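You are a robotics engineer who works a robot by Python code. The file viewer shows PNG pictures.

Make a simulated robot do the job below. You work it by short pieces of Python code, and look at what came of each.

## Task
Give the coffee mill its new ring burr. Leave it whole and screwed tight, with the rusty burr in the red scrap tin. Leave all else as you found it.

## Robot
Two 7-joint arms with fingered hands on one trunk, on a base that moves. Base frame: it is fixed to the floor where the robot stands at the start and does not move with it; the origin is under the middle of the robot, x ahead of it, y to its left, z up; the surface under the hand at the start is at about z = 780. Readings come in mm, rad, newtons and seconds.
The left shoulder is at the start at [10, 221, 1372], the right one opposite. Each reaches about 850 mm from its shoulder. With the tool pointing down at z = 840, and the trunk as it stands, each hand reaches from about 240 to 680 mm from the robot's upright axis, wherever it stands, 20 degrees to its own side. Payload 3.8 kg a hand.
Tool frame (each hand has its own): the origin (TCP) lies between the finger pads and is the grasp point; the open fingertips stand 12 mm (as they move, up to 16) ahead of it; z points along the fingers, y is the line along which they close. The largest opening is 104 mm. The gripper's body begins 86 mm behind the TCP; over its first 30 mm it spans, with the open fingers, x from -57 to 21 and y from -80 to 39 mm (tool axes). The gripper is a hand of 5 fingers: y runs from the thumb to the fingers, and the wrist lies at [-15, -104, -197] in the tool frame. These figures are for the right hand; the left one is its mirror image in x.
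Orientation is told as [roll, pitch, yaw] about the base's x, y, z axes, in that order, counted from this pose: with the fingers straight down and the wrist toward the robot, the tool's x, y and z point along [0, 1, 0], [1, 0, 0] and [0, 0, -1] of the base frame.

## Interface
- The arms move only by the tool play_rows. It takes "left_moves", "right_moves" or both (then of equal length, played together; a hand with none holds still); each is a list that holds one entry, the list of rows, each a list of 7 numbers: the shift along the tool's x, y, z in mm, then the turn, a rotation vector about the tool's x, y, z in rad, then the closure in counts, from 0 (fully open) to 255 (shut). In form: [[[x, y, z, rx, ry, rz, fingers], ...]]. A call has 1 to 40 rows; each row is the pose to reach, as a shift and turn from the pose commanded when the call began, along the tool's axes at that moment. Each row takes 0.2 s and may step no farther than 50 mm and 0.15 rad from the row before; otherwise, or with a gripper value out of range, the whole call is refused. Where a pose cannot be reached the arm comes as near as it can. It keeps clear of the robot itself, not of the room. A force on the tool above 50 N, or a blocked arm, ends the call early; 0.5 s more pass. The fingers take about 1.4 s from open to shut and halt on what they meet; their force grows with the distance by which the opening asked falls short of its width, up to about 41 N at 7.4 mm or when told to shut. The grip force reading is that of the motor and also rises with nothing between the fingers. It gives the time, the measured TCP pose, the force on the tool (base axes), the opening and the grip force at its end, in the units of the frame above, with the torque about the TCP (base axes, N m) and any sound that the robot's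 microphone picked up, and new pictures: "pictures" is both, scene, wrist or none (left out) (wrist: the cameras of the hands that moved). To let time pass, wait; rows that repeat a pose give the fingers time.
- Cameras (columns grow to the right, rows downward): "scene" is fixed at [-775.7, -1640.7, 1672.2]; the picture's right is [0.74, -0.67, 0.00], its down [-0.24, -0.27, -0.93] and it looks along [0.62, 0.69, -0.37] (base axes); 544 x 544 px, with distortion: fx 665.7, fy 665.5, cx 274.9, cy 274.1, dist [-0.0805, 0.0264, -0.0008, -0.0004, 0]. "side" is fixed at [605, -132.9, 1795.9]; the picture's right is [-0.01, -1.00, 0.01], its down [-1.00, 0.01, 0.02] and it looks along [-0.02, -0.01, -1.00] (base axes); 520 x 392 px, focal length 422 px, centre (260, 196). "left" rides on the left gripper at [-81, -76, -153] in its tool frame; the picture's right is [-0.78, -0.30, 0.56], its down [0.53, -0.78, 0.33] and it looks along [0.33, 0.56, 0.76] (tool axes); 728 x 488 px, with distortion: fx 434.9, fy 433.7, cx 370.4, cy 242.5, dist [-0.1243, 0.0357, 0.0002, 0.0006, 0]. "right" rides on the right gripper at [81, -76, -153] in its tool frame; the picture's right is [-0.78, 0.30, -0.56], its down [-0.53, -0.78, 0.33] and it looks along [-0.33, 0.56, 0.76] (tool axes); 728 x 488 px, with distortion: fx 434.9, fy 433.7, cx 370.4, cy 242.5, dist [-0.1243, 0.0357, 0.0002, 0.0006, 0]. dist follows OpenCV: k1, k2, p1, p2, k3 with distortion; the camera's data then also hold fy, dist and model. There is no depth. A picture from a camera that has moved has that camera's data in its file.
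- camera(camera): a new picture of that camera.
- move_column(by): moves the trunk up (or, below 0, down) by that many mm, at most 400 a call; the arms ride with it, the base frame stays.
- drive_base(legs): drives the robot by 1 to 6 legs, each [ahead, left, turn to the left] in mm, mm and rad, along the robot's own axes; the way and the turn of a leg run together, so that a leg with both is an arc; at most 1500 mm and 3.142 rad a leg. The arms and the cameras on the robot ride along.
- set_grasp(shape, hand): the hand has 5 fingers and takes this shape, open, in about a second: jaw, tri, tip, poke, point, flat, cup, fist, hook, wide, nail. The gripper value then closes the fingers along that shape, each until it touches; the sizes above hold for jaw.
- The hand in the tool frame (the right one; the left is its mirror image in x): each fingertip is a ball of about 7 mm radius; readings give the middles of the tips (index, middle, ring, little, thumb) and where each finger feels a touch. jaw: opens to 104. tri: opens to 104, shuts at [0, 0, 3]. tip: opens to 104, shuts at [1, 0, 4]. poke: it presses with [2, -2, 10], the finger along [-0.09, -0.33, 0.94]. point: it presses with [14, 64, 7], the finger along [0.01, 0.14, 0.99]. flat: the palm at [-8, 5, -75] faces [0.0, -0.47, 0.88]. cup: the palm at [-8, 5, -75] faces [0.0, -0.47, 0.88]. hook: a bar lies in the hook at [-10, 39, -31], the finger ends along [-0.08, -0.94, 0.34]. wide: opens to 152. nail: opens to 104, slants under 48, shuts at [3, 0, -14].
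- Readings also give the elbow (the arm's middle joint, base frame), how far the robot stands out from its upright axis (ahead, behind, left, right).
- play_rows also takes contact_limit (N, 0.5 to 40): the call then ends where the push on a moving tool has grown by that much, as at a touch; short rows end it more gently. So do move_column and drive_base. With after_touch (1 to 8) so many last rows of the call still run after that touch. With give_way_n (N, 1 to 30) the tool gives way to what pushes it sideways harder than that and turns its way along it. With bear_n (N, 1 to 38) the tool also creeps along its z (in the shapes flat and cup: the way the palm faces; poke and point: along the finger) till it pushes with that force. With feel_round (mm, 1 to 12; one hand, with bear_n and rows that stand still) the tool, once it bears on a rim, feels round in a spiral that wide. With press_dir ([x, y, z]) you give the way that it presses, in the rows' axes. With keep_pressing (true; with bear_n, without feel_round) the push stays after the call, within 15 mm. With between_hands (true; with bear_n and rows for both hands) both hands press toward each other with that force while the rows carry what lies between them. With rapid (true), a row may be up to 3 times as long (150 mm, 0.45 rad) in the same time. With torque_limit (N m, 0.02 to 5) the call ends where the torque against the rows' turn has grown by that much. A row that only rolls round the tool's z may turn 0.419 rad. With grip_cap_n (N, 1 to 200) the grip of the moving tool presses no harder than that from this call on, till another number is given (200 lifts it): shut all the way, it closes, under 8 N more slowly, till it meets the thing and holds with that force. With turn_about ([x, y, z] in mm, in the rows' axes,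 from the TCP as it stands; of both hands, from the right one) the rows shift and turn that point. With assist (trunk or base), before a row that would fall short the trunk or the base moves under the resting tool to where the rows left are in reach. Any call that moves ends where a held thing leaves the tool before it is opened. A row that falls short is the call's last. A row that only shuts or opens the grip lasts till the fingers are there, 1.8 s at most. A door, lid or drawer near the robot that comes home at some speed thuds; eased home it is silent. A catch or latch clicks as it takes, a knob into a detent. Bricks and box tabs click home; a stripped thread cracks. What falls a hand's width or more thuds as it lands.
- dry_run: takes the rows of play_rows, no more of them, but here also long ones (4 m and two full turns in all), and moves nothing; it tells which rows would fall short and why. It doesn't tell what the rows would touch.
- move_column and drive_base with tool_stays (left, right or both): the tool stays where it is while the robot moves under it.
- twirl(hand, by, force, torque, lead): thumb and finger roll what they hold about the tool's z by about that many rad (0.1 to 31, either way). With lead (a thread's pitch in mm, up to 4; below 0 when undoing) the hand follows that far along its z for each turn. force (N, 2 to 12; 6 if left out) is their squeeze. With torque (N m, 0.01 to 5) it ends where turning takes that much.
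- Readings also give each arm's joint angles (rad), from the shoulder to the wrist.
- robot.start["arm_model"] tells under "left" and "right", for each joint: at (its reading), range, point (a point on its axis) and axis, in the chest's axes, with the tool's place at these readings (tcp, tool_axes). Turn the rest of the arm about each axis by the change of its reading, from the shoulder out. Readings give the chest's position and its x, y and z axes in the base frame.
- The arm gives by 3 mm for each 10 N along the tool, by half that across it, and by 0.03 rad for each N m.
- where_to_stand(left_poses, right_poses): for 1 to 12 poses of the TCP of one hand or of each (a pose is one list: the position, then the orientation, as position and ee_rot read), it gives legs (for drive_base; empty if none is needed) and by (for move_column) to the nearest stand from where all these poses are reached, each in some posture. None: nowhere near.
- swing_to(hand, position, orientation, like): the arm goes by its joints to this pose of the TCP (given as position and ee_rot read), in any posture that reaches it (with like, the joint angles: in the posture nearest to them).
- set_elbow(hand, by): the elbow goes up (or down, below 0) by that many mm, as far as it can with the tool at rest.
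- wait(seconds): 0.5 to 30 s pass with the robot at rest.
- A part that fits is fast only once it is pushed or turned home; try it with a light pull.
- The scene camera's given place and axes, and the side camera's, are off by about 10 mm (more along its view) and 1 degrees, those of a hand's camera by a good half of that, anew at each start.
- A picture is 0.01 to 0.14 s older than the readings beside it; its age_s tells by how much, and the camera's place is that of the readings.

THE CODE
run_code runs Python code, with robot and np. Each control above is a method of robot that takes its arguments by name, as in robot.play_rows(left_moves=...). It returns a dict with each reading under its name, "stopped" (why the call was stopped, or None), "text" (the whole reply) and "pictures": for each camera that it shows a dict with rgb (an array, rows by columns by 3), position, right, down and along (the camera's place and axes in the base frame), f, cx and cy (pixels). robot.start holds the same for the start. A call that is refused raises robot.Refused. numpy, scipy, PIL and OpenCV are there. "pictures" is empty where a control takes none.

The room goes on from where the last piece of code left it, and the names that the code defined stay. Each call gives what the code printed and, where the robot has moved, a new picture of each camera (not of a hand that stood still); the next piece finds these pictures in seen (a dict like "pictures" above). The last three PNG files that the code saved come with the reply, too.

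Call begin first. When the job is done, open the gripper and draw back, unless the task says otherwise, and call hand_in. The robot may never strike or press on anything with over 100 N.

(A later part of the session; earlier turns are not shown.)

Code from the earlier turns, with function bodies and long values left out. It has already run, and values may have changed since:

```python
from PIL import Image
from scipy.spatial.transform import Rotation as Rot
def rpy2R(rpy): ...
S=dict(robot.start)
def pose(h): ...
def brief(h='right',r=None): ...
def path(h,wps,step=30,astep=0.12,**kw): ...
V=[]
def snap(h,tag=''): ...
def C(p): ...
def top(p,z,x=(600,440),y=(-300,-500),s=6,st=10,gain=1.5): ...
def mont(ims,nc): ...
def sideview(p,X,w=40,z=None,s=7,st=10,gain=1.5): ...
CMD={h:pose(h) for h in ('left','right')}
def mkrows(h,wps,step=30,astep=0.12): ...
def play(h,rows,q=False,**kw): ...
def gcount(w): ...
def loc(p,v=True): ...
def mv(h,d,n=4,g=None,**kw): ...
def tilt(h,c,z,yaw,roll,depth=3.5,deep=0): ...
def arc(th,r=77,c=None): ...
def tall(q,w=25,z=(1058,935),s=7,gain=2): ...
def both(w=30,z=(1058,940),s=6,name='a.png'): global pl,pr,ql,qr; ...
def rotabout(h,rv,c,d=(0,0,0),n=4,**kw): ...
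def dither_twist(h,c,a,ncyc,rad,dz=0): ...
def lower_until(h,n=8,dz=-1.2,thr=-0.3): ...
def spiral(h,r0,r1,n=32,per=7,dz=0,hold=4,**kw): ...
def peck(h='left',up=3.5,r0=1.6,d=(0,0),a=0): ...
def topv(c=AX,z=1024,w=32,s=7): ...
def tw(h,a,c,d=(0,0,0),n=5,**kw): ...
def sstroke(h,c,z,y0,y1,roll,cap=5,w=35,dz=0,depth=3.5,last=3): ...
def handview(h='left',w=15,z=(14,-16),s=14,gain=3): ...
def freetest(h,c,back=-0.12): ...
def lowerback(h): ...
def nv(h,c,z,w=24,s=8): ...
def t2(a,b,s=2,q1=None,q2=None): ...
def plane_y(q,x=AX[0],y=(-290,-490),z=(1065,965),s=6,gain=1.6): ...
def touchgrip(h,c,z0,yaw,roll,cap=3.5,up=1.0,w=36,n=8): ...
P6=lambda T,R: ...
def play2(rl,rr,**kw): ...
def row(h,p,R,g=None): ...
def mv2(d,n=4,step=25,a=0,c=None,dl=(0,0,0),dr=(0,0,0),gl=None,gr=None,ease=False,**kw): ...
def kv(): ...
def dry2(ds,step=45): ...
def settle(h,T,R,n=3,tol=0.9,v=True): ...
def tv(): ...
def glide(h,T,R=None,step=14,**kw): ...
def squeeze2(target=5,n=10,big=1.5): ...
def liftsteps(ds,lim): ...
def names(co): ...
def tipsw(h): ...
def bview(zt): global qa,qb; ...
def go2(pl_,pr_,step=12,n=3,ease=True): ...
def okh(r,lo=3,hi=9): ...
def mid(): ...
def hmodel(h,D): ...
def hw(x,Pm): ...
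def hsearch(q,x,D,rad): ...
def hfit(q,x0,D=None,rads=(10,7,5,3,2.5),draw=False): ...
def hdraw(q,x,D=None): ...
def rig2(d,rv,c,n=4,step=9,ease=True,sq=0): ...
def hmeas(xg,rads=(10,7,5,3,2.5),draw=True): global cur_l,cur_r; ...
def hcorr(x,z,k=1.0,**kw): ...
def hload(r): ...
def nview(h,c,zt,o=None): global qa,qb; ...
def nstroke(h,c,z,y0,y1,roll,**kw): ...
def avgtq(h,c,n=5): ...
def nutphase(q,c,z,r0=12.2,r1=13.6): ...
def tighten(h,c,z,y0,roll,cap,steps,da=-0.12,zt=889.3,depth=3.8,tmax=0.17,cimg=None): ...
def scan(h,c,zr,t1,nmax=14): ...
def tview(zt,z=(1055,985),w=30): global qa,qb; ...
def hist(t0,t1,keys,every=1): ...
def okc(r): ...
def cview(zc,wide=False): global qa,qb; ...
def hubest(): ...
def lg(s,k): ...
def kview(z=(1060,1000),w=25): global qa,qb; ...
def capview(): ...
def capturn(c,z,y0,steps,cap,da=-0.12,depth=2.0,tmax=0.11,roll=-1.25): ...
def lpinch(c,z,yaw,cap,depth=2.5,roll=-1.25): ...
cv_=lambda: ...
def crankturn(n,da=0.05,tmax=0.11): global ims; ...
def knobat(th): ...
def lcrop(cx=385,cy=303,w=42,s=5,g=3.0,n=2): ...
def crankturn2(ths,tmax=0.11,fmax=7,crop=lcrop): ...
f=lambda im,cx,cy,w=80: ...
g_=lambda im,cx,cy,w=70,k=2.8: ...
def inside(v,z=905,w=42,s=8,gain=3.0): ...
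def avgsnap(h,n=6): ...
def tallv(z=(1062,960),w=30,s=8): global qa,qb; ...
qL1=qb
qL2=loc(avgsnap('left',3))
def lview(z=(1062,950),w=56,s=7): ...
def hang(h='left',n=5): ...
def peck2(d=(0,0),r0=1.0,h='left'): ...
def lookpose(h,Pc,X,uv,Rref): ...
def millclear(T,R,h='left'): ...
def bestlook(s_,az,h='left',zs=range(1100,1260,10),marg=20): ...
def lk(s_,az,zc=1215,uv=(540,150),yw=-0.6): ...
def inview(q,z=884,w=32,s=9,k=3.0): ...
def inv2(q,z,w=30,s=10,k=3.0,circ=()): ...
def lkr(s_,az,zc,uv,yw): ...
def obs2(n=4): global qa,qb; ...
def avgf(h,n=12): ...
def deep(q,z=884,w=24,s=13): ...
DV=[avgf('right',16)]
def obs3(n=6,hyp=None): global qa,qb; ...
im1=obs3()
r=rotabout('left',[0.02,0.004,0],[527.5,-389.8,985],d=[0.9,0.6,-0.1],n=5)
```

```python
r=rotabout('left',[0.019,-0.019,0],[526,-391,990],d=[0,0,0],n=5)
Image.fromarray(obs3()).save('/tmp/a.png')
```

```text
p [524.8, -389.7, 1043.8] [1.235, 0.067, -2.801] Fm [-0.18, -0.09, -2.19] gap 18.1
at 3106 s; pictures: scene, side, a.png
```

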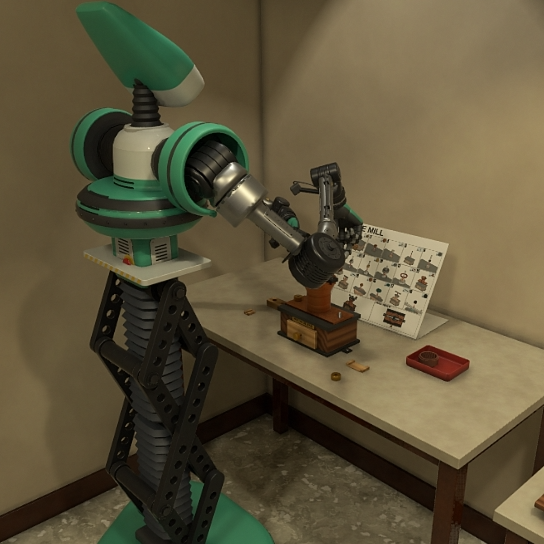

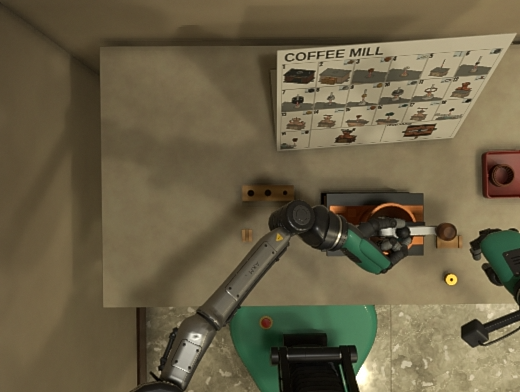

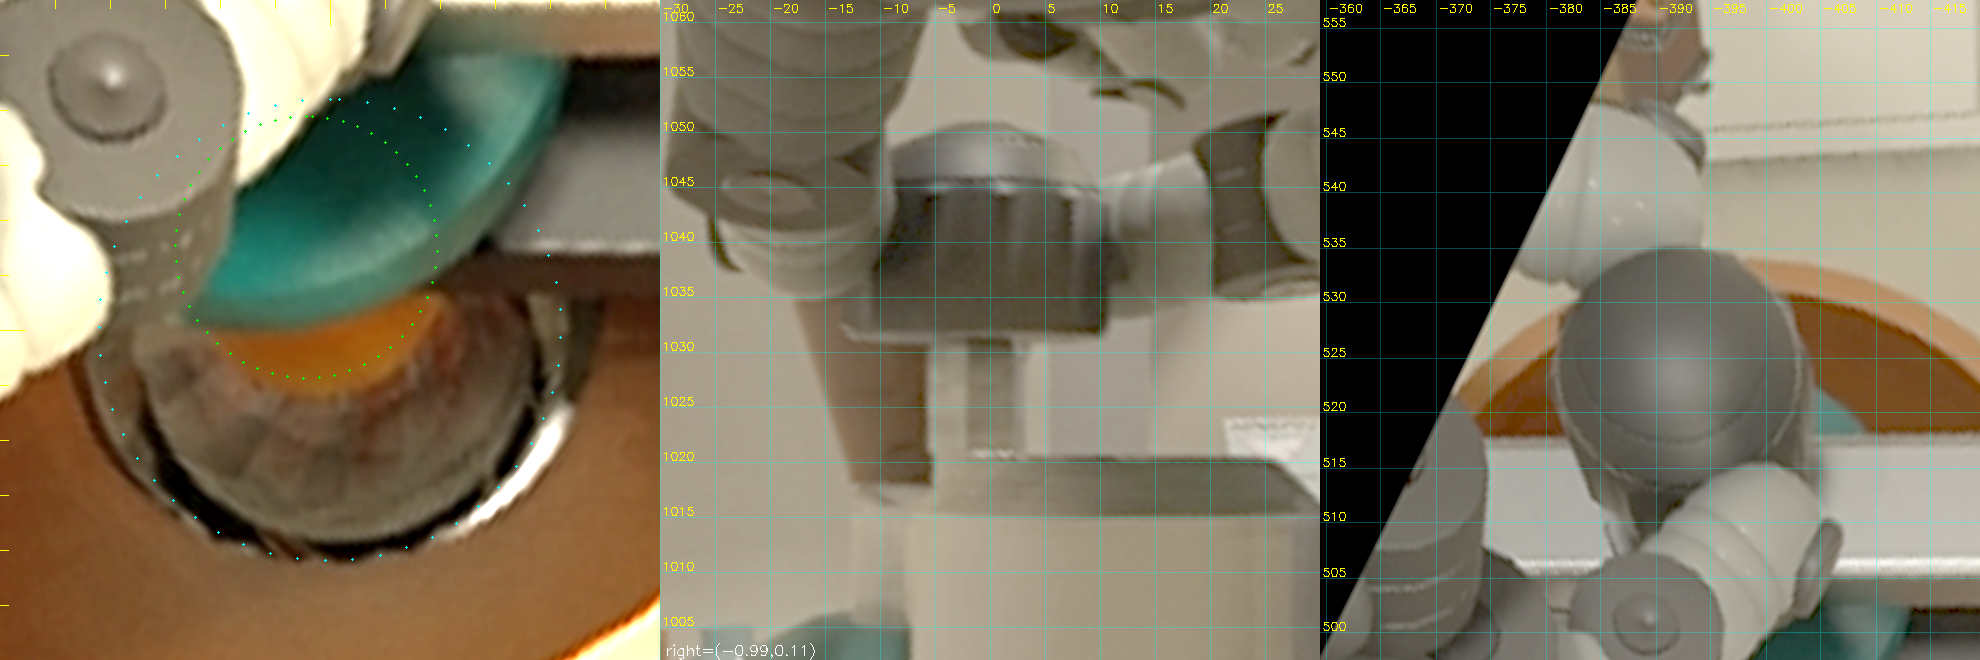

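```python
for i in range(9):
    r=mv('left',[0,0,-0.9],n=5)
    if r['left_mean force'][2]>-0.8: break
print(r.get('left_touch'))
Image.fromarray(obs3()).save('/tmp/a.png')
```

```text
d [ 0.   0.  -0.9] p [524.7, -389.9, 1043.9] Fm [-0.05, -0.14, -2.19] M [0.0, 0.04, -0.02] gap 18.1 4.3 
  d [ 0.   0.  -0.9] p [525.0, -390.3, 1042.5] Fm [-0.01, 0.26, -2.32] M [-0.02, 0.01, -0.01] gap 18.1 4.1 
  d [ 0.   0.  -0.9] p [526.7, -390.6, 1041.6] Fm [0.29, 0.19, -2.3] M [0.02, 0.04, -0.01] gap 18.1 4.2 
  d [ 0.   0.  -0.9] p [526.7, -390.5, 1041.5] Fm [-0.39, -0.03, -2.0] M [0.02, 0.02, -0.02] gap 18.1 5.1 
  d [ 0.   0.  -0.9] p [525.4, -389.7, 1038.8] Fm [-0.21, 0.09, -2.06] M [0.02, 0.0, 0.0] gap 18.1 4.8 
  d [ 0.   0.  -0.9] p [525.6, -389.3, 1038.9] Fm [0.07, 0.05, -2.48] M [0.02, 0.0, -0.02] gap 18.1 4.3 
  d [ 0.   0.  -0.9] p [526.6, -389.4, 1037.8] Fm [-0.08, -0.43, -1.8] M [0.02, 0.04, 0.0] gap 21.1 4.2 
  d [ 0.   0.  -0.9] p [526.7, -389.4, 1037.4] Fm [-0.29, 0.09, -0.65] M [0.0, 0.01, -0.01] gap 21.1 4.4 
[[-0.9, 11.3, 4.1], None, None, None, [0.9, -12.5, 2.1]]
at 3114 s; pictures: scene, left, side, a.png
```

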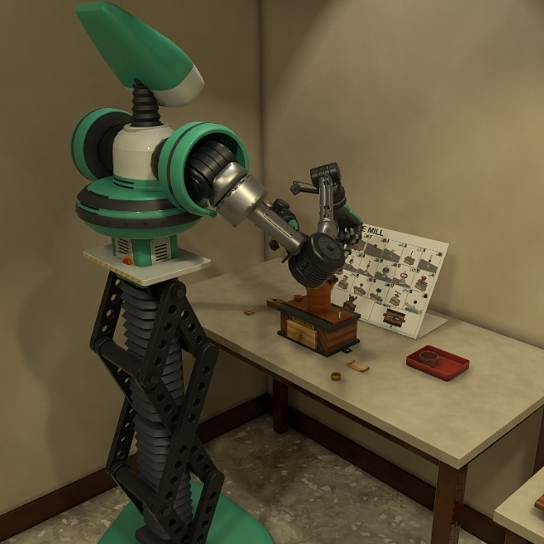

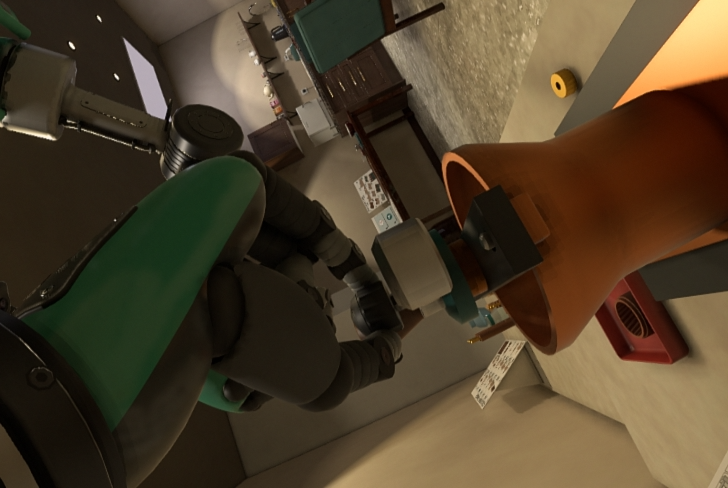

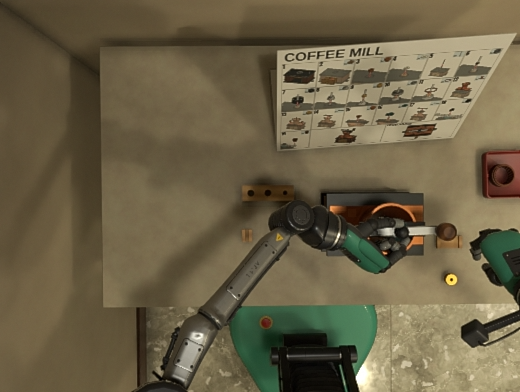

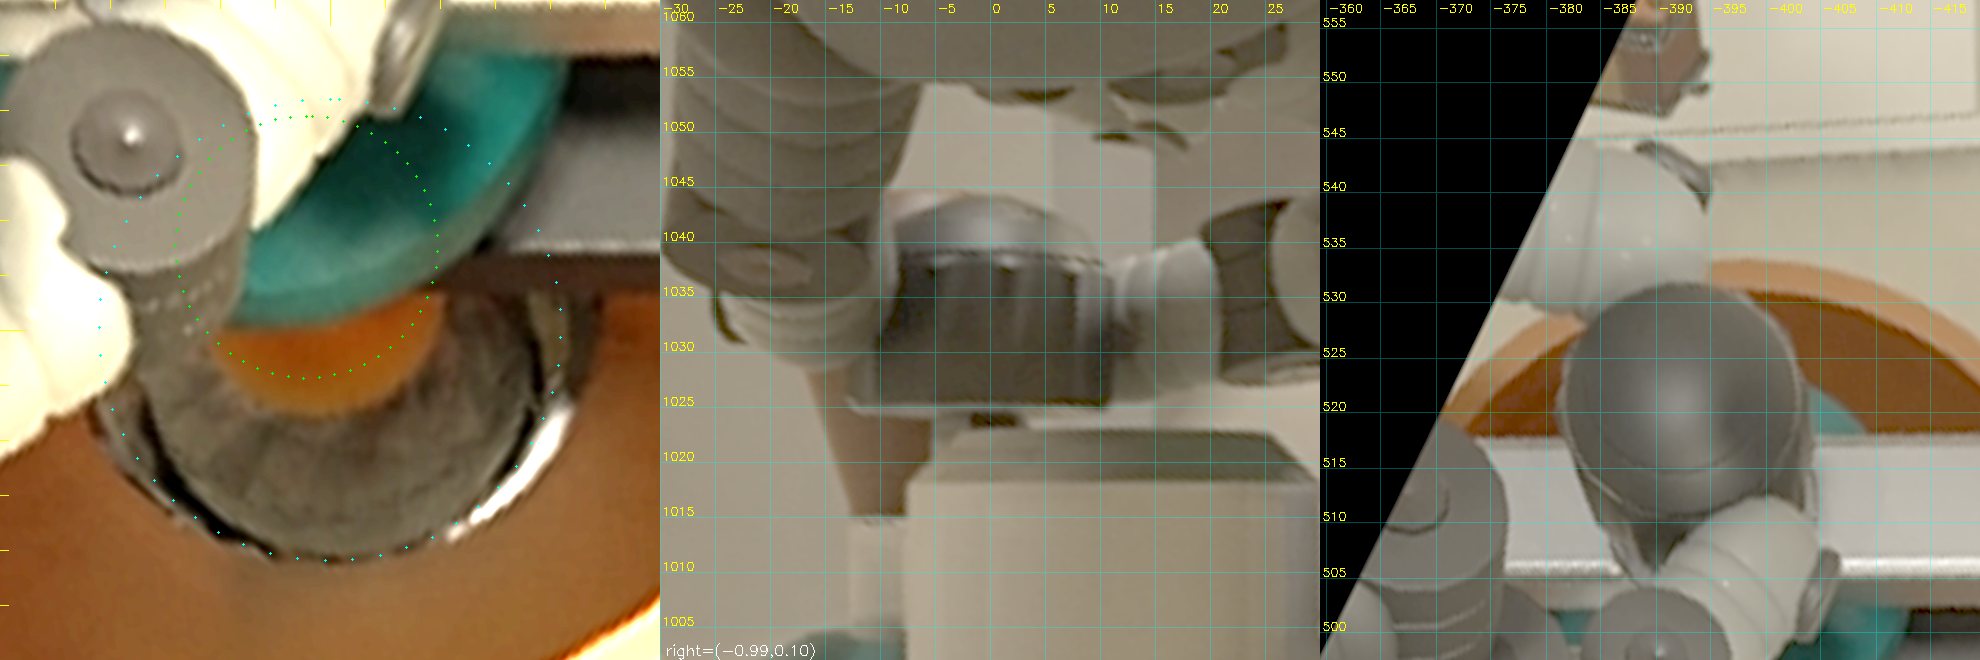

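```python
ims=[]
for i,c,z in [(467,(387.5,-587.7),802),(469,(525,-388.5),1042),(471,(525,-388.5),1027.5),(475,(526.3,-389.3),1015.7)]:
    q=loc(V[i],v=False) if i!=467 else C(V[i]); ims.append(top(q,z,(c[0]+16,c[0]-16),(c[1]+16,c[1]-16),14,st=500,gain=2.0))
for q in (qL1,qL2):
    ims.append(sideview(q,[524,-387.8,1030],16,z=(1044,1012),s=14,st=500,gain=2.6))
Image.fromarray(mont(ims,3)).save('/tmp/a.png')
```

```text
at 3114 s; pictures: a.png
```

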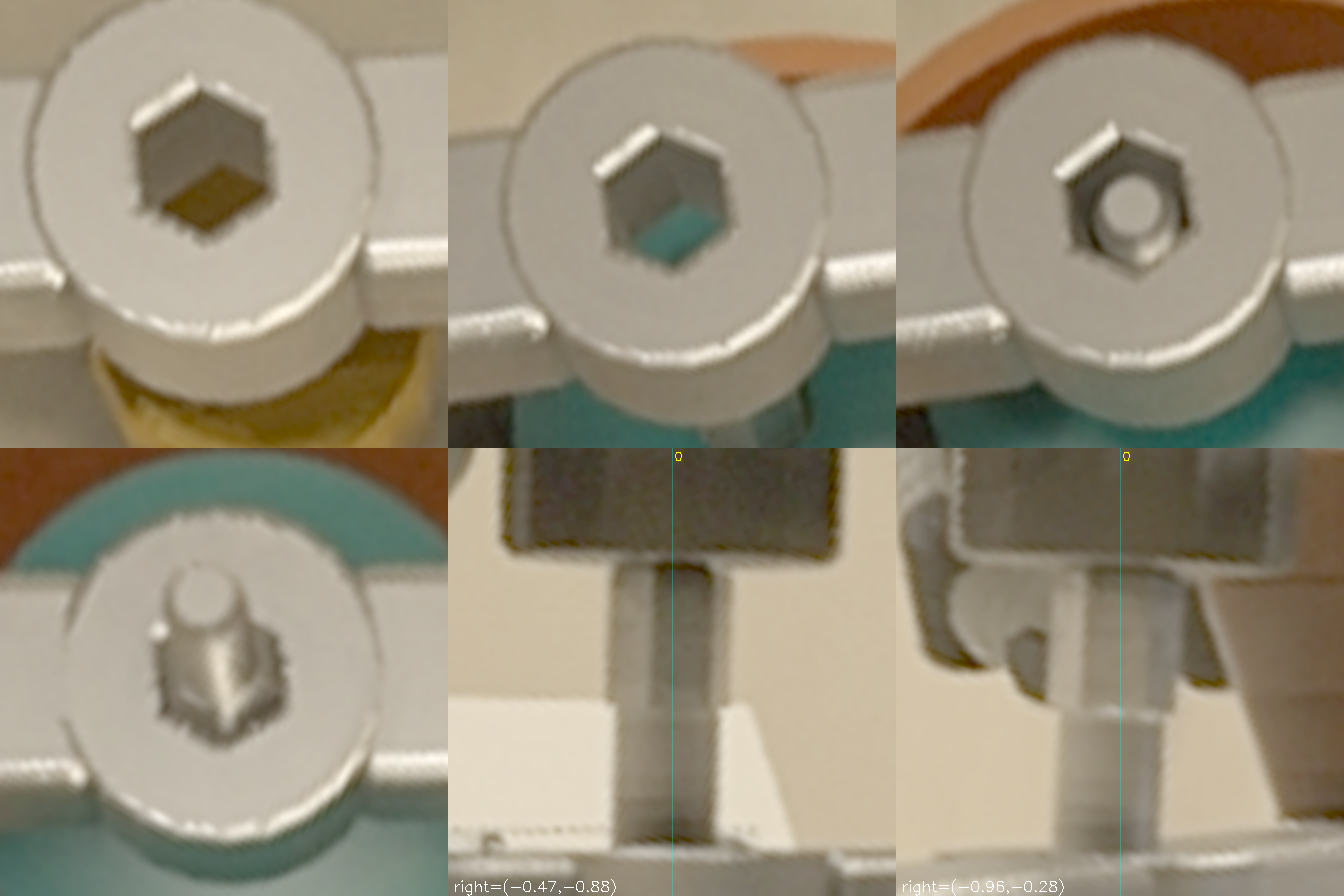

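```python
mv('left',[0,0,0.5],n=3)
for i in range(2): r=rotabout('left',[0,0,-0.09],[526.3,-391.5,1033],n=5)
for i in range(6):
    r=mv('left',[0,0,-0.9],n=5)
    if r['left_mean force'][2]>-0.6: break
print(r.get('left_touch'))
Image.fromarray(obs3()).save('/tmp/a.png')
```

```text
d [0.  0.  0.5] p [526.7, -389.5, 1037.4] Fm [-0.47, -0.41, -0.42] M [-0.01, -0.01, -0.01] gap 21.0 5.0 
  p [526.6, -389.5, 1037.4] [1.234, 0.062, -2.892] Fm [-0.51, 0.09, -1.85] gap 20.8 
  p [527.0, -389.9, 1037.8] [1.234, 0.062, -2.975] Fm [-0.3, 0.19, -2.28] gap 20.8 
  d [ 0.   0.  -0.9] p [525.4, -390.6, 1036.2] Fm [-0.27, 0.1, -2.26] M [0.02, 0.02, 0.02] gap 20.8 4.8 
  d [ 0.   0.  -0.9] p [524.0, -388.2, 1037.6] Fm [-0.05, 0.21, -2.11] M [0.01, 0.01, -0.02] gap 20.8 4.7 
  d [ 0.   0.  -0.9] p [525.4, -390.4, 1035.1] Fm [0.2, -0.02, -2.35] M [0.02, -0.01, -0.04] gap 20.8 4.6 
  d [ 0.   0.  -0.9] p [525.4, -390.2, 1033.8] Fm [-0.12, 0.29, -1.87] M [-0.01, 0.05, -0.01] gap 20.8 4.3 
  d [ 0.   0.  -0.9] p [525.5, -390.2, 1034.5] Fm [-0.66, 0.21, -2.03] M [0.02, 0.03, -0.03] gap 20.8 4.4 
  d [ 0.   0.  -0.9] p [525.3, -389.6, 1032.4] Fm [-0.65, 0.4, -2.09] M [0.01, 0.04, -0.01] gap 21.0 4.7 
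[[-0.8, 11.5, 3.8], None, None, None, [0.4, -13.5, 2.5]]
at 3124 s; pictures: scene, left, side, a.png
```

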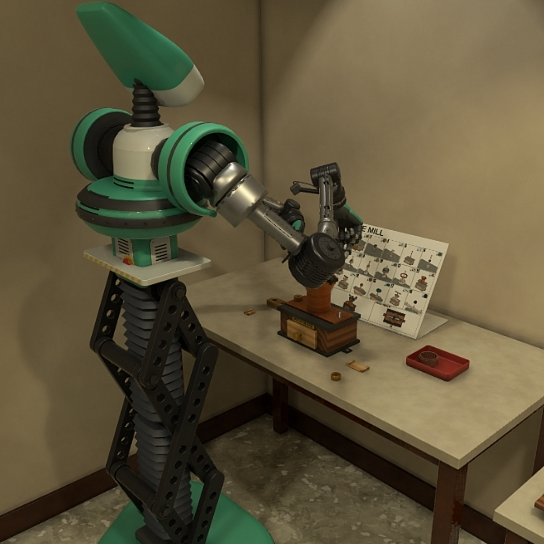

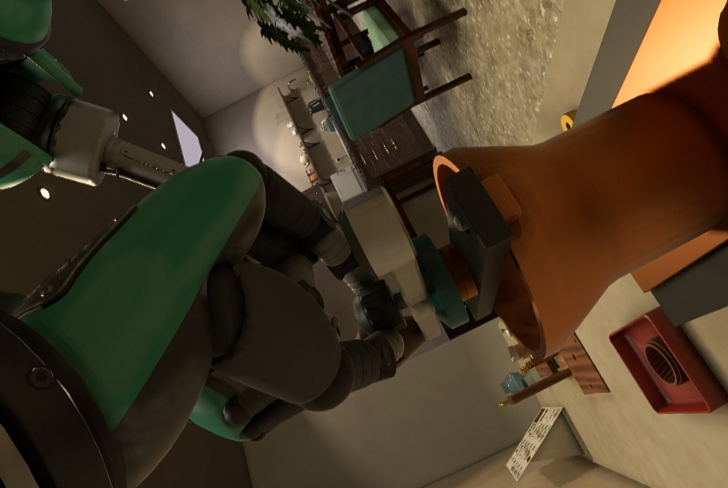

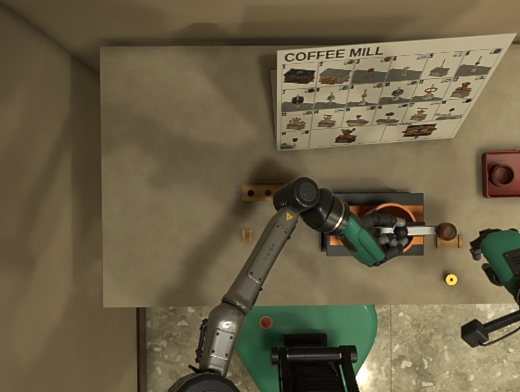

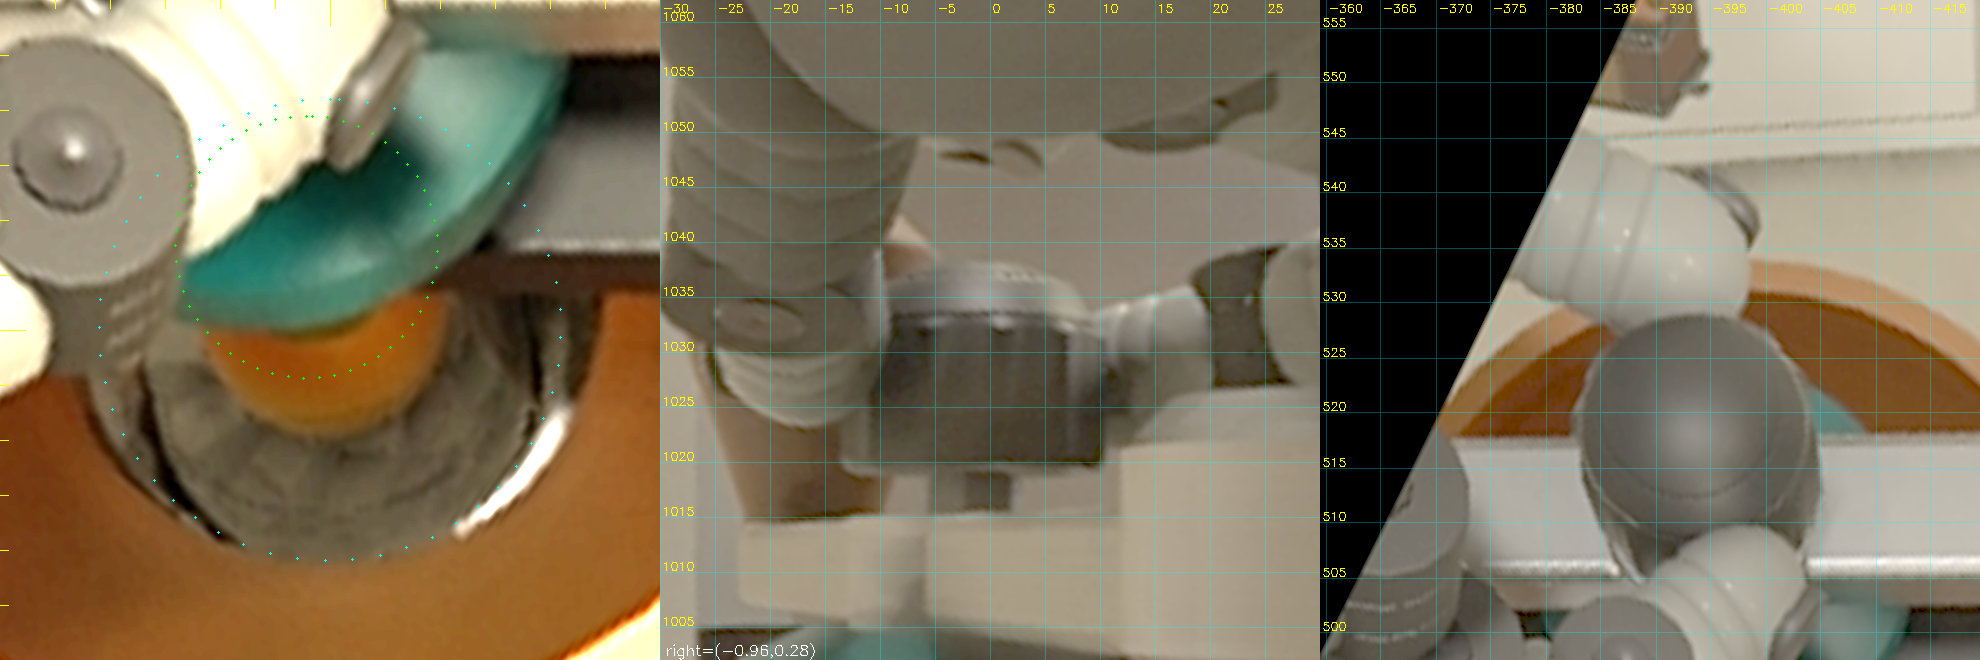

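```python
for i in range(7):
    r=mv('left',[0.1,0.1,-0.8],n=5)
    if r['left_mean force'][2]>0.0: break
print(r.get('left_touch'))
Image.fromarray(obs3()).save('/tmp/a.png')
```

```text
d [ 0.1  0.1 -0.8] p [525.8, -388.9, 1031.3] Fm [0.05, -0.17, -2.63] M [0.01, -0.02, 0.01] gap 20.9 4.8 
  d [ 0.1  0.1 -0.8] p [525.2, -390.5, 1031.0] Fm [0.09, -0.07, -2.24] M [-0.02, 0.02, 0.05] gap 20.9 4.5 
  d [ 0.1  0.1 -0.8] p [526.0, -390.3, 1030.2] Fm [-0.36, 0.09, -2.13] M [-0.02, 0.0, -0.02] gap 21.1 4.5 
  d [ 0.1  0.1 -0.8] p [526.6, -388.7, 1029.2] Fm [-0.71, 0.32, -2.02] M [0.02, 0.04, -0.01] gap 21.1 4.6 
  d [ 0.1  0.1 -0.8] p [526.7, -388.7, 1028.8] Fm [-0.66, 0.0, -0.89] M [-0.03, -0.01, -0.01] gap 21.1 4.5 
  d [ 0.1  0.1 -0.8] p [526.3, -390.0, 1027.4] Fm [-0.21, 0.27, 0.94] M [0.01, 0.0, -0.02] gap 19.2 4.4 
[[0.3, 12.3, 3.4], None, None, None, [-0.1, -12.6, 2.1]]
at 3131 s; pictures: scene, left, side, a.png
```

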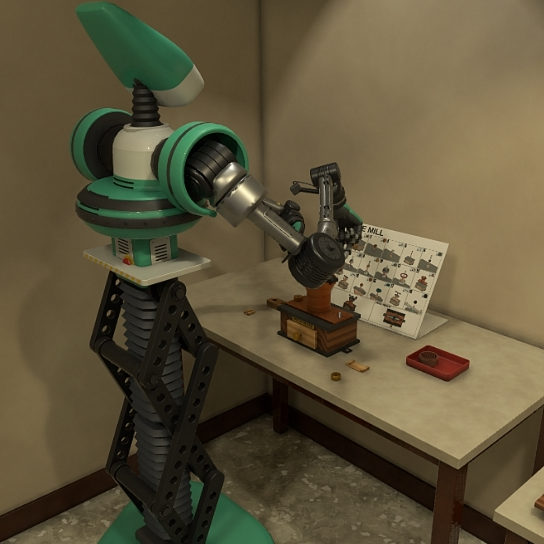

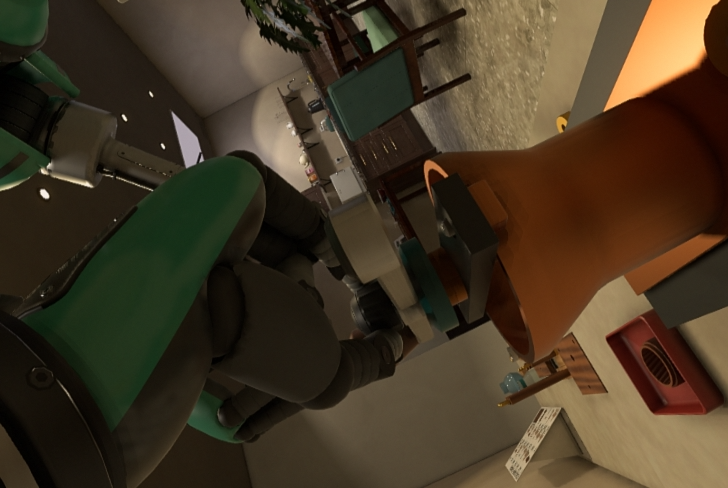

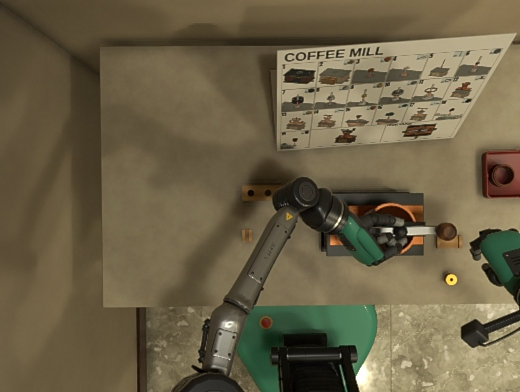

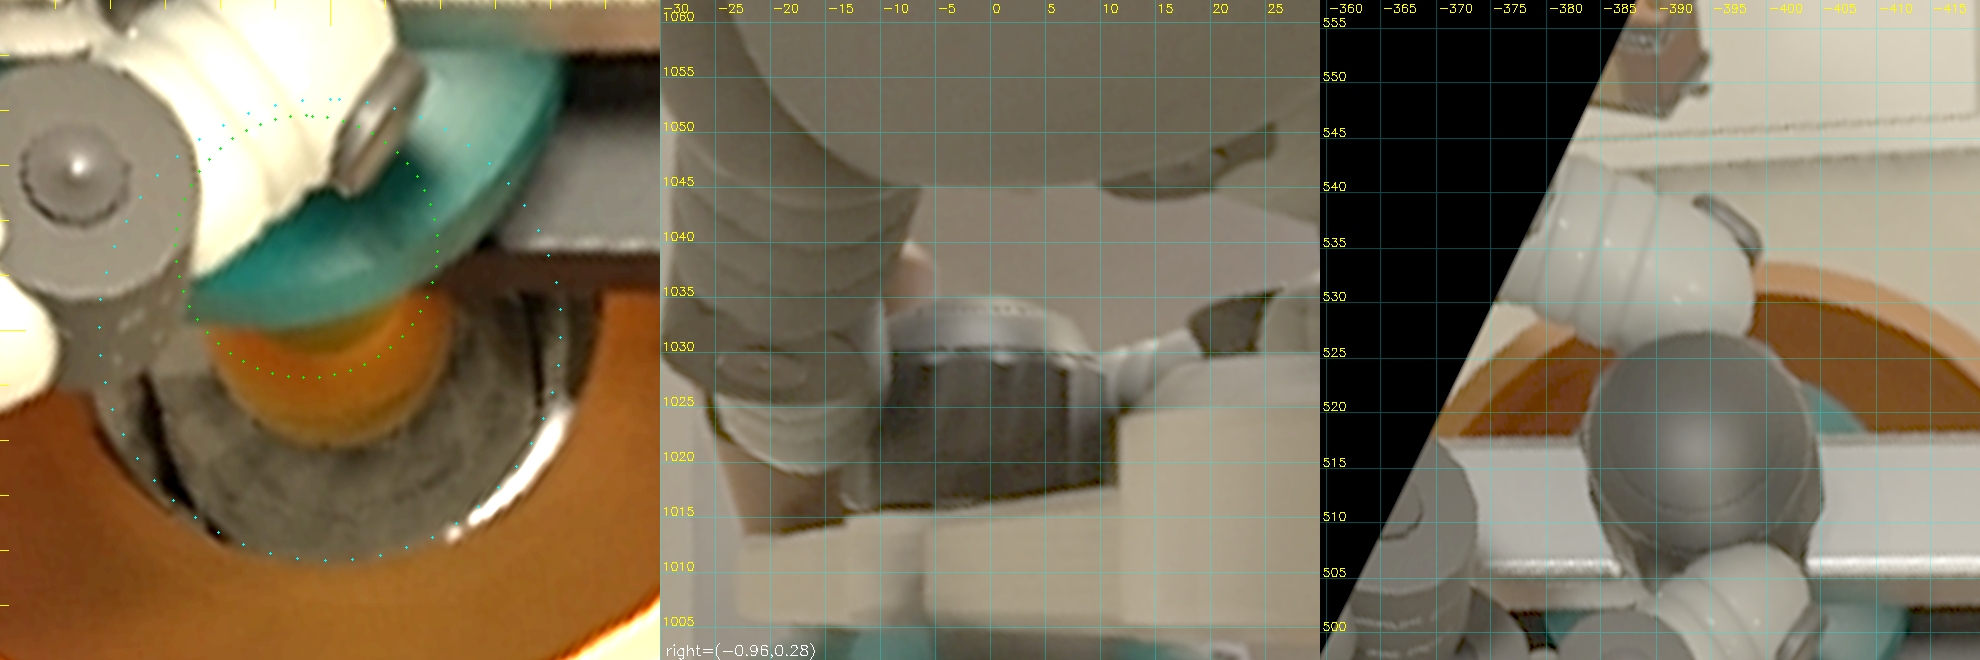

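```python
mv('left',[0,0,0.3],n=3)
qa=loc(snap('right'),v=False); kim=top(qa,1055.5,(556,496),(-436,-496),8,st=5)
KB=np.array([526.0,-466.3]); T_,R_=tilt('right',KB,1045,0,0.4)
play('right',[[0,0,0,0,0,0,gcount(48)]]*5,q=True)
path('right',[(np.array([500,-505,1105.]),rpy2R([0.1,0.15,0.1])),(T_+[0,-5,45],R_)],astep=0.08)
qa=loc(snap('right'),v=False)
Image.fromarray(np.hstack([kim,top(qa,1055.5,(556,496),(-436,-496),8,st=5)])).save('/tmp/a.png'); brief('left')
```

```text
d [0.  0.  0.3] p [526.3, -390.0, 1027.3] Fm [-0.33, 0.06, 1.34] M [-0.01, 0.04, 0.01] gap 19.1 4.7 
t=3135.5 right p=[525.7, -472.2, 1095.3] rot=[0.397, -0.002, 0.0] F=[0.3, 0.9, 0.1] M=[0.0, 0.0, 0.01] gap=48.5 gf=0.1 stop=None
t=3135.5 left p=[526.2, -390.0, 1027.4] rot=[1.233, 0.064, -2.976] F=[0.9, 0.4, 1.4] M=[0.0, -0.02, -0.01] gap=19.1 gf=4.6 stop=None
at 3136 s; pictures: scene, right, side, a.png
```

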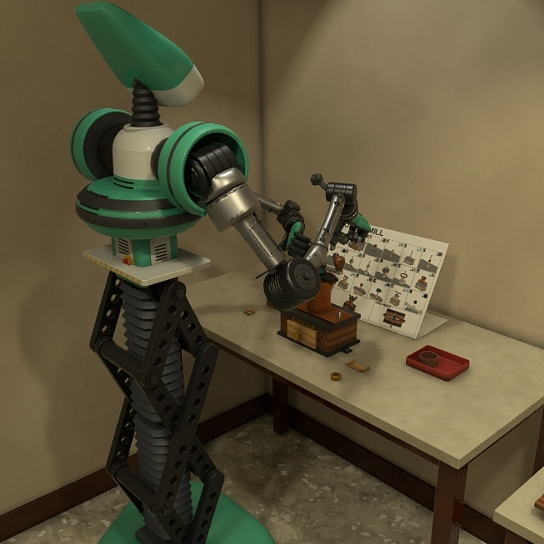

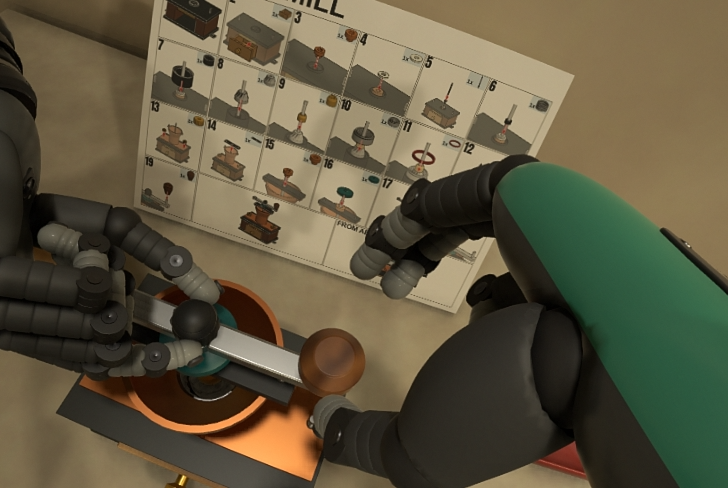

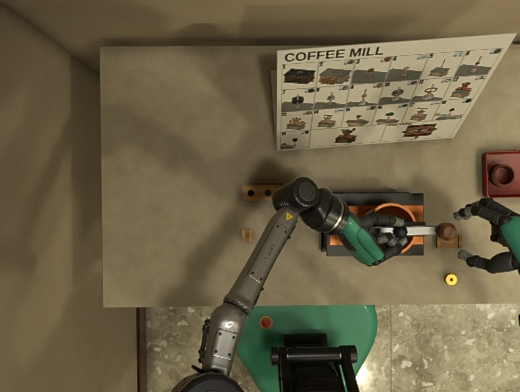

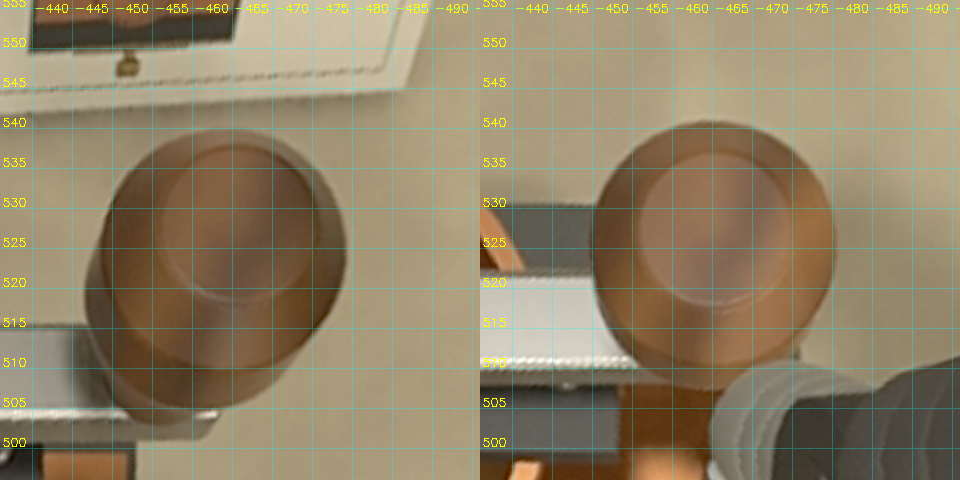

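```python
KB=np.array([527.7,-465.7]); T_,R_=tilt('right',KB,1044,0,0.4)
glide('right',T_+[0,0,12],R_,step=8); settle('right',T_,R_)
mv('right',[0,0,0],g=gcount(38),n=3)
play('left',[[0,0,0,0,0,0,gcount(35)]]*3,q=True)
lpinch([526.3,-391.2],1025.0,-2.9,5,depth=3.0)
qa=loc(snap('right'),v=False); print(tipsw('left')[[0,4]].round(1))
Image.fromarray(top(qa,1026,(562,492),(-355,-425),10,st=5,gain=2.2)).save('/tmp/a.png')
```

```text
p [527.3, -465.9, 1059.1] Fm [0.15, -0.32, 0.25] gap 48.5 
t=3138.1 right p=[527.7, -467.3, 1047.5] rot=[0.397, -0.002, 0.001] F=[-0.1, -0.8, -0.9] M=[0.03, 0.0, -0.03] gap=48.5 gf=0.2 stop=None
  d [0 0 0] p [527.6, -467.3, 1047.3] Fm [0.09, 0.05, 0.09] M [-0.02, 0.02, 0.0] gap 37.6 0.1 
t=3142.9 left p=[526.1, -388.3, 1025.9] rot=[1.248, 0.004, -2.906] F=[0.1, -1.5, -0.5] M=[0.0, 0.01, 0.0] gap=37.3 gf=0.2 stop=None
[[ 503.1 -397.5 1024.3]
 [ 552.6 -384.8 1024.9]]
at 3143 s; pictures: scene, right, left, side, a.png
```

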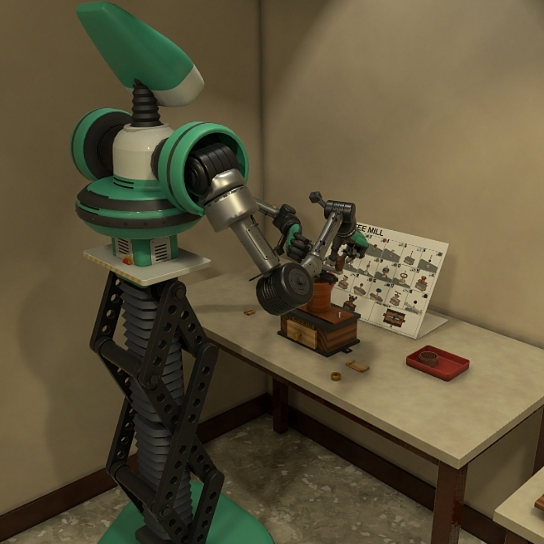

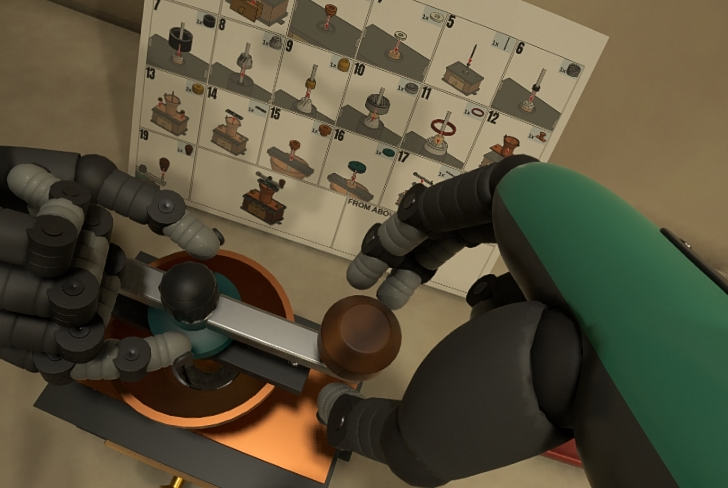

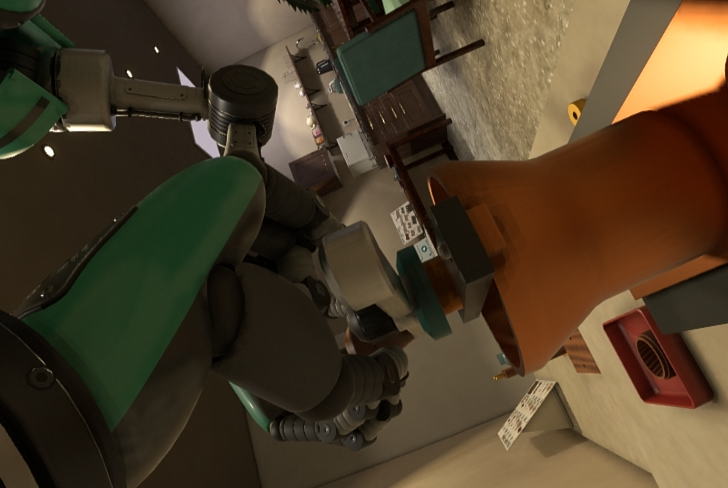

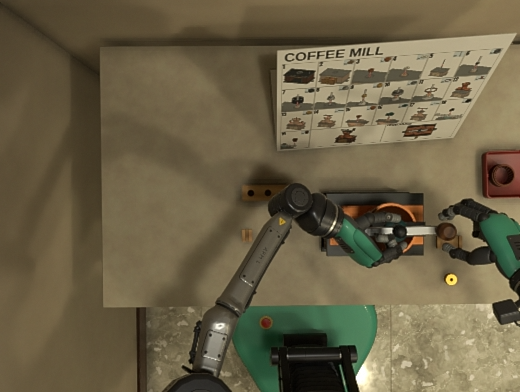

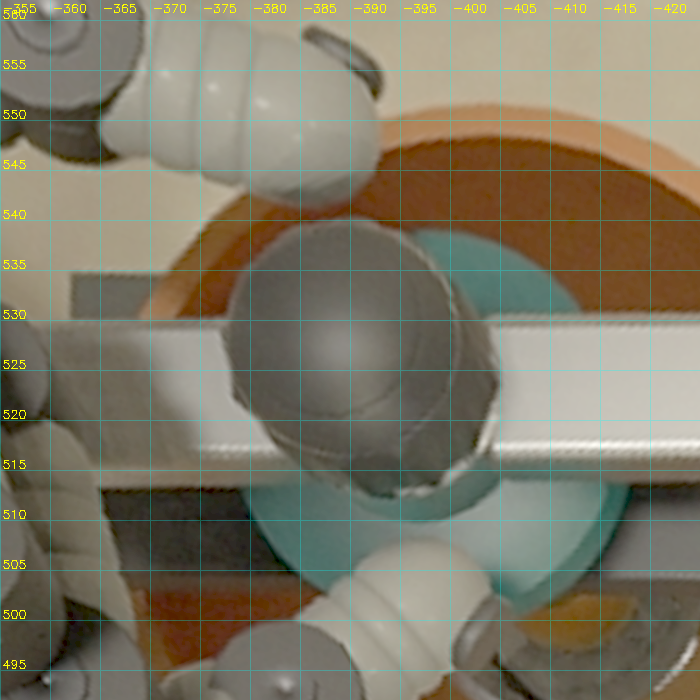

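```python
mv('left',[1.6,0.4,0])
r=mv('left',[0,0,0],g=gcount(15),grip_cap_n=5,n=6); print(r.get('left_touch'))
for cp in (8,11):
    r=mv('left',[0,0,0],grip_cap_n=cp,n=6); t=r.get('left_touch'); print(t)
    if np.linalg.norm(r['left_mean force'])>2.5: break
rv_=lambda n=3: top(loc(avgsnap('right',n),v=False),1022,(527+22,527-22),(-391+22,-391-22),11,st=500,gain=3.2)
Image.fromarray(rv_()).save('/tmp/a.png')
```

```text
d [1.6 0.4 0. ] p [527.4, -387.4, 1025.5] Fm [-0.19, 0.29, 0.25] M [0.02, 0.0, -0.02] gap 37.3 0.0 
  d [0 0 0] p [527.2, -387.7, 1025.5] Fm [-0.26, 0.02, -0.05] M [-0.01, 0.01, -0.03] gap 23.1 5.5 
[[-1.1, 12.7, 4.1], None, None, None, [0.3, -10.9, 1.8]]
  d [0 0 0] p [527.3, -387.4, 1025.4] Fm [-0.32, -0.19, 0.07] M [-0.04, 0.03, 0.02] gap 21.4 8.2 
[[0.2, 12.3, 3.1], None, None, None, [0.3, -10.5, 2.1]]
  d [0 0 0] p [527.3, -387.6, 1025.3] Fm [-0.02, -0.15, 0.1] M [-0.03, 0.01, 0.01] gap 21.0 10.7 
[[-0.3, 13.2, 4.5], None, None, None, [0.3, -10.7, 1.3]]
at 3148 s; pictures: scene, left, side, a.png
```

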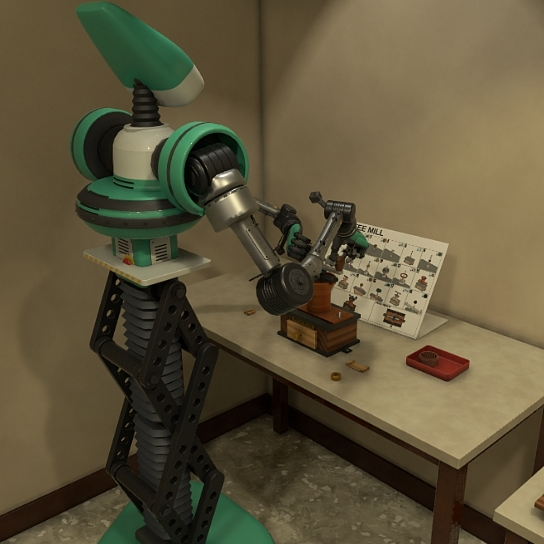

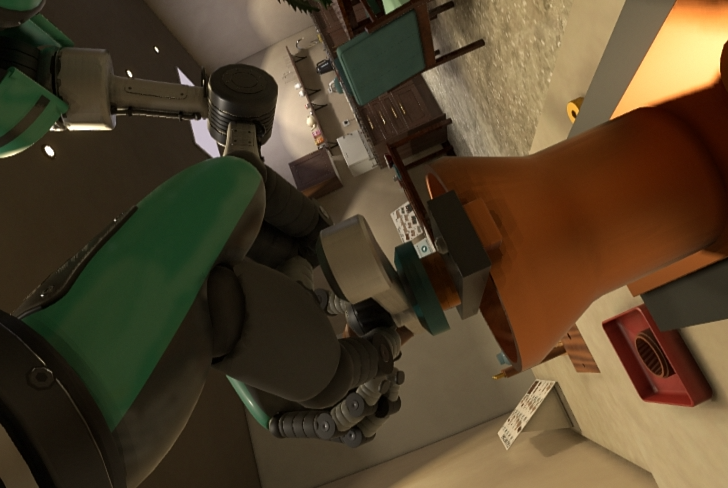

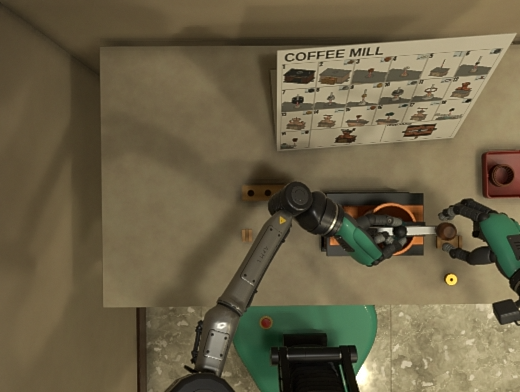

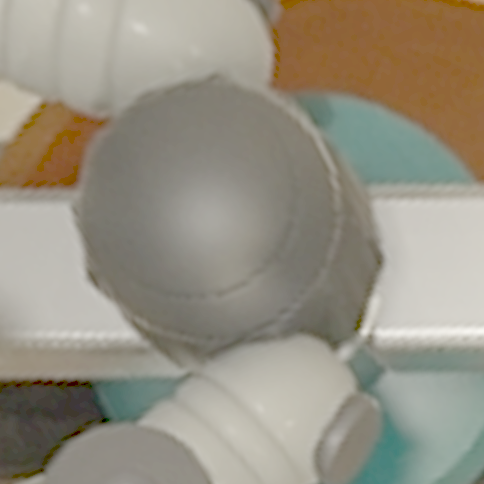

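```python
def crankturn3(n,da=0.05,tmax=0.10):
    ims=[rv_(2)]
    for i in range(n):
        p,R=CMD['right']; Q=Rot.from_rotvec([0,0,da]).as_matrix(); c=np.array([527.2,-390.3,p[2]])
        rows=mkrows('right',[(c+Q@(p-c),Q@R)],astep=0.03)
        r=play('right',rows+[rows[-1]]*6,q=True); Fr=np.array(r.get('right_mean force')); Fl=r.get('left_mean force'); t=r.get('left_touch')
        rr=pose('right')[0]-c; tqr=(rr[0]*Fr[1]-rr[1]*Fr[0])/1000
        tq=avgtq('left',[527.2,-390.3],2); ims.append(rv_(2))
        print('yaw %.2f'%S['right_ee_rot'][2],'Fr',Fr,'tqr %.3f tql %.3f'%(tqr,tq),'Fl',Fl,'gap',S['left_finger_gap'],S['left_grip_force'],t and [t[0],t[4]],r['stopped'] or '')
        zs=[a[2] for a in (t[0],t[4]) if a] if t else []
        if r['stopped'] or abs(tqr)>tmax or np.linalg.norm(Fl)>3.5 or (zs and not 0<np.mean(zs)<5.3) or S['left_finger_gap']<16.5: break
    Image.fromarray(mont(ims,4)).save('/tmp/b.png')
crankturn3(7)
```

```text
yaw 0.05 Fr [ 0.04 -0.02  0.  ] tqr 0.003 tql -0.019 Fl [-0.2, 0.01, 0.18] gap 21.0 10.7 [[0.0, 13.6, 4.0], [0.4, -10.8, 1.3]] 
yaw 0.10 Fr [-0.05 -0.29 -0.02] tqr -0.006 tql -0.020 Fl [-0.05, -0.14, -0.02] gap 20.9 11.4 [[0.0, 13.3, 3.6], [-0.4, -10.5, 1.6]] 
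yaw 0.15 Fr [-0.32 -0.1  -0.1 ] tqr -0.025 tql 0.025 Fl [-0.16, 0.06, -0.04] gap 20.9 10.4 [[0.3, 12.7, 4.0], [0.3, -10.8, 2.3]] 
yaw 0.20 Fr [-0.01 -0.15 -0.16] tqr -0.003 tql 0.005 Fl [0.17, -0.13, 0.1] gap 20.9 11.1 [[-0.3, 12.6, 4.1], [1.2, -11.1, 1.7]] 
yaw 0.24 Fr [-0.18 -0.15  0.01] tqr -0.016 tql -0.026 Fl [0.06, -0.08, -0.11] gap 20.9 11.3 [[0.3, 12.5, 4.5], [0.3, -10.6, 3.0]] 
yaw 0.29 Fr [-0.34  0.19 -0.18] tqr -0.020 tql 0.020 Fl [0.3, -0.15, 0.28] gap 20.9 10.9 [[-0.3, 13.2, 4.1], [0.8, -11.2, 1.7]] 
yaw 0.35 Fr [-0.29 -0.08  0.21] tqr -0.023 tql -0.029 Fl [-0.07, -0.32, 0.12] gap 18.9 11.5 [[-0.7, 12.1, 3.5], [0.5, -12.0, 2.4]]
at 3164 s; pictures: scene, right, side, b.png
```

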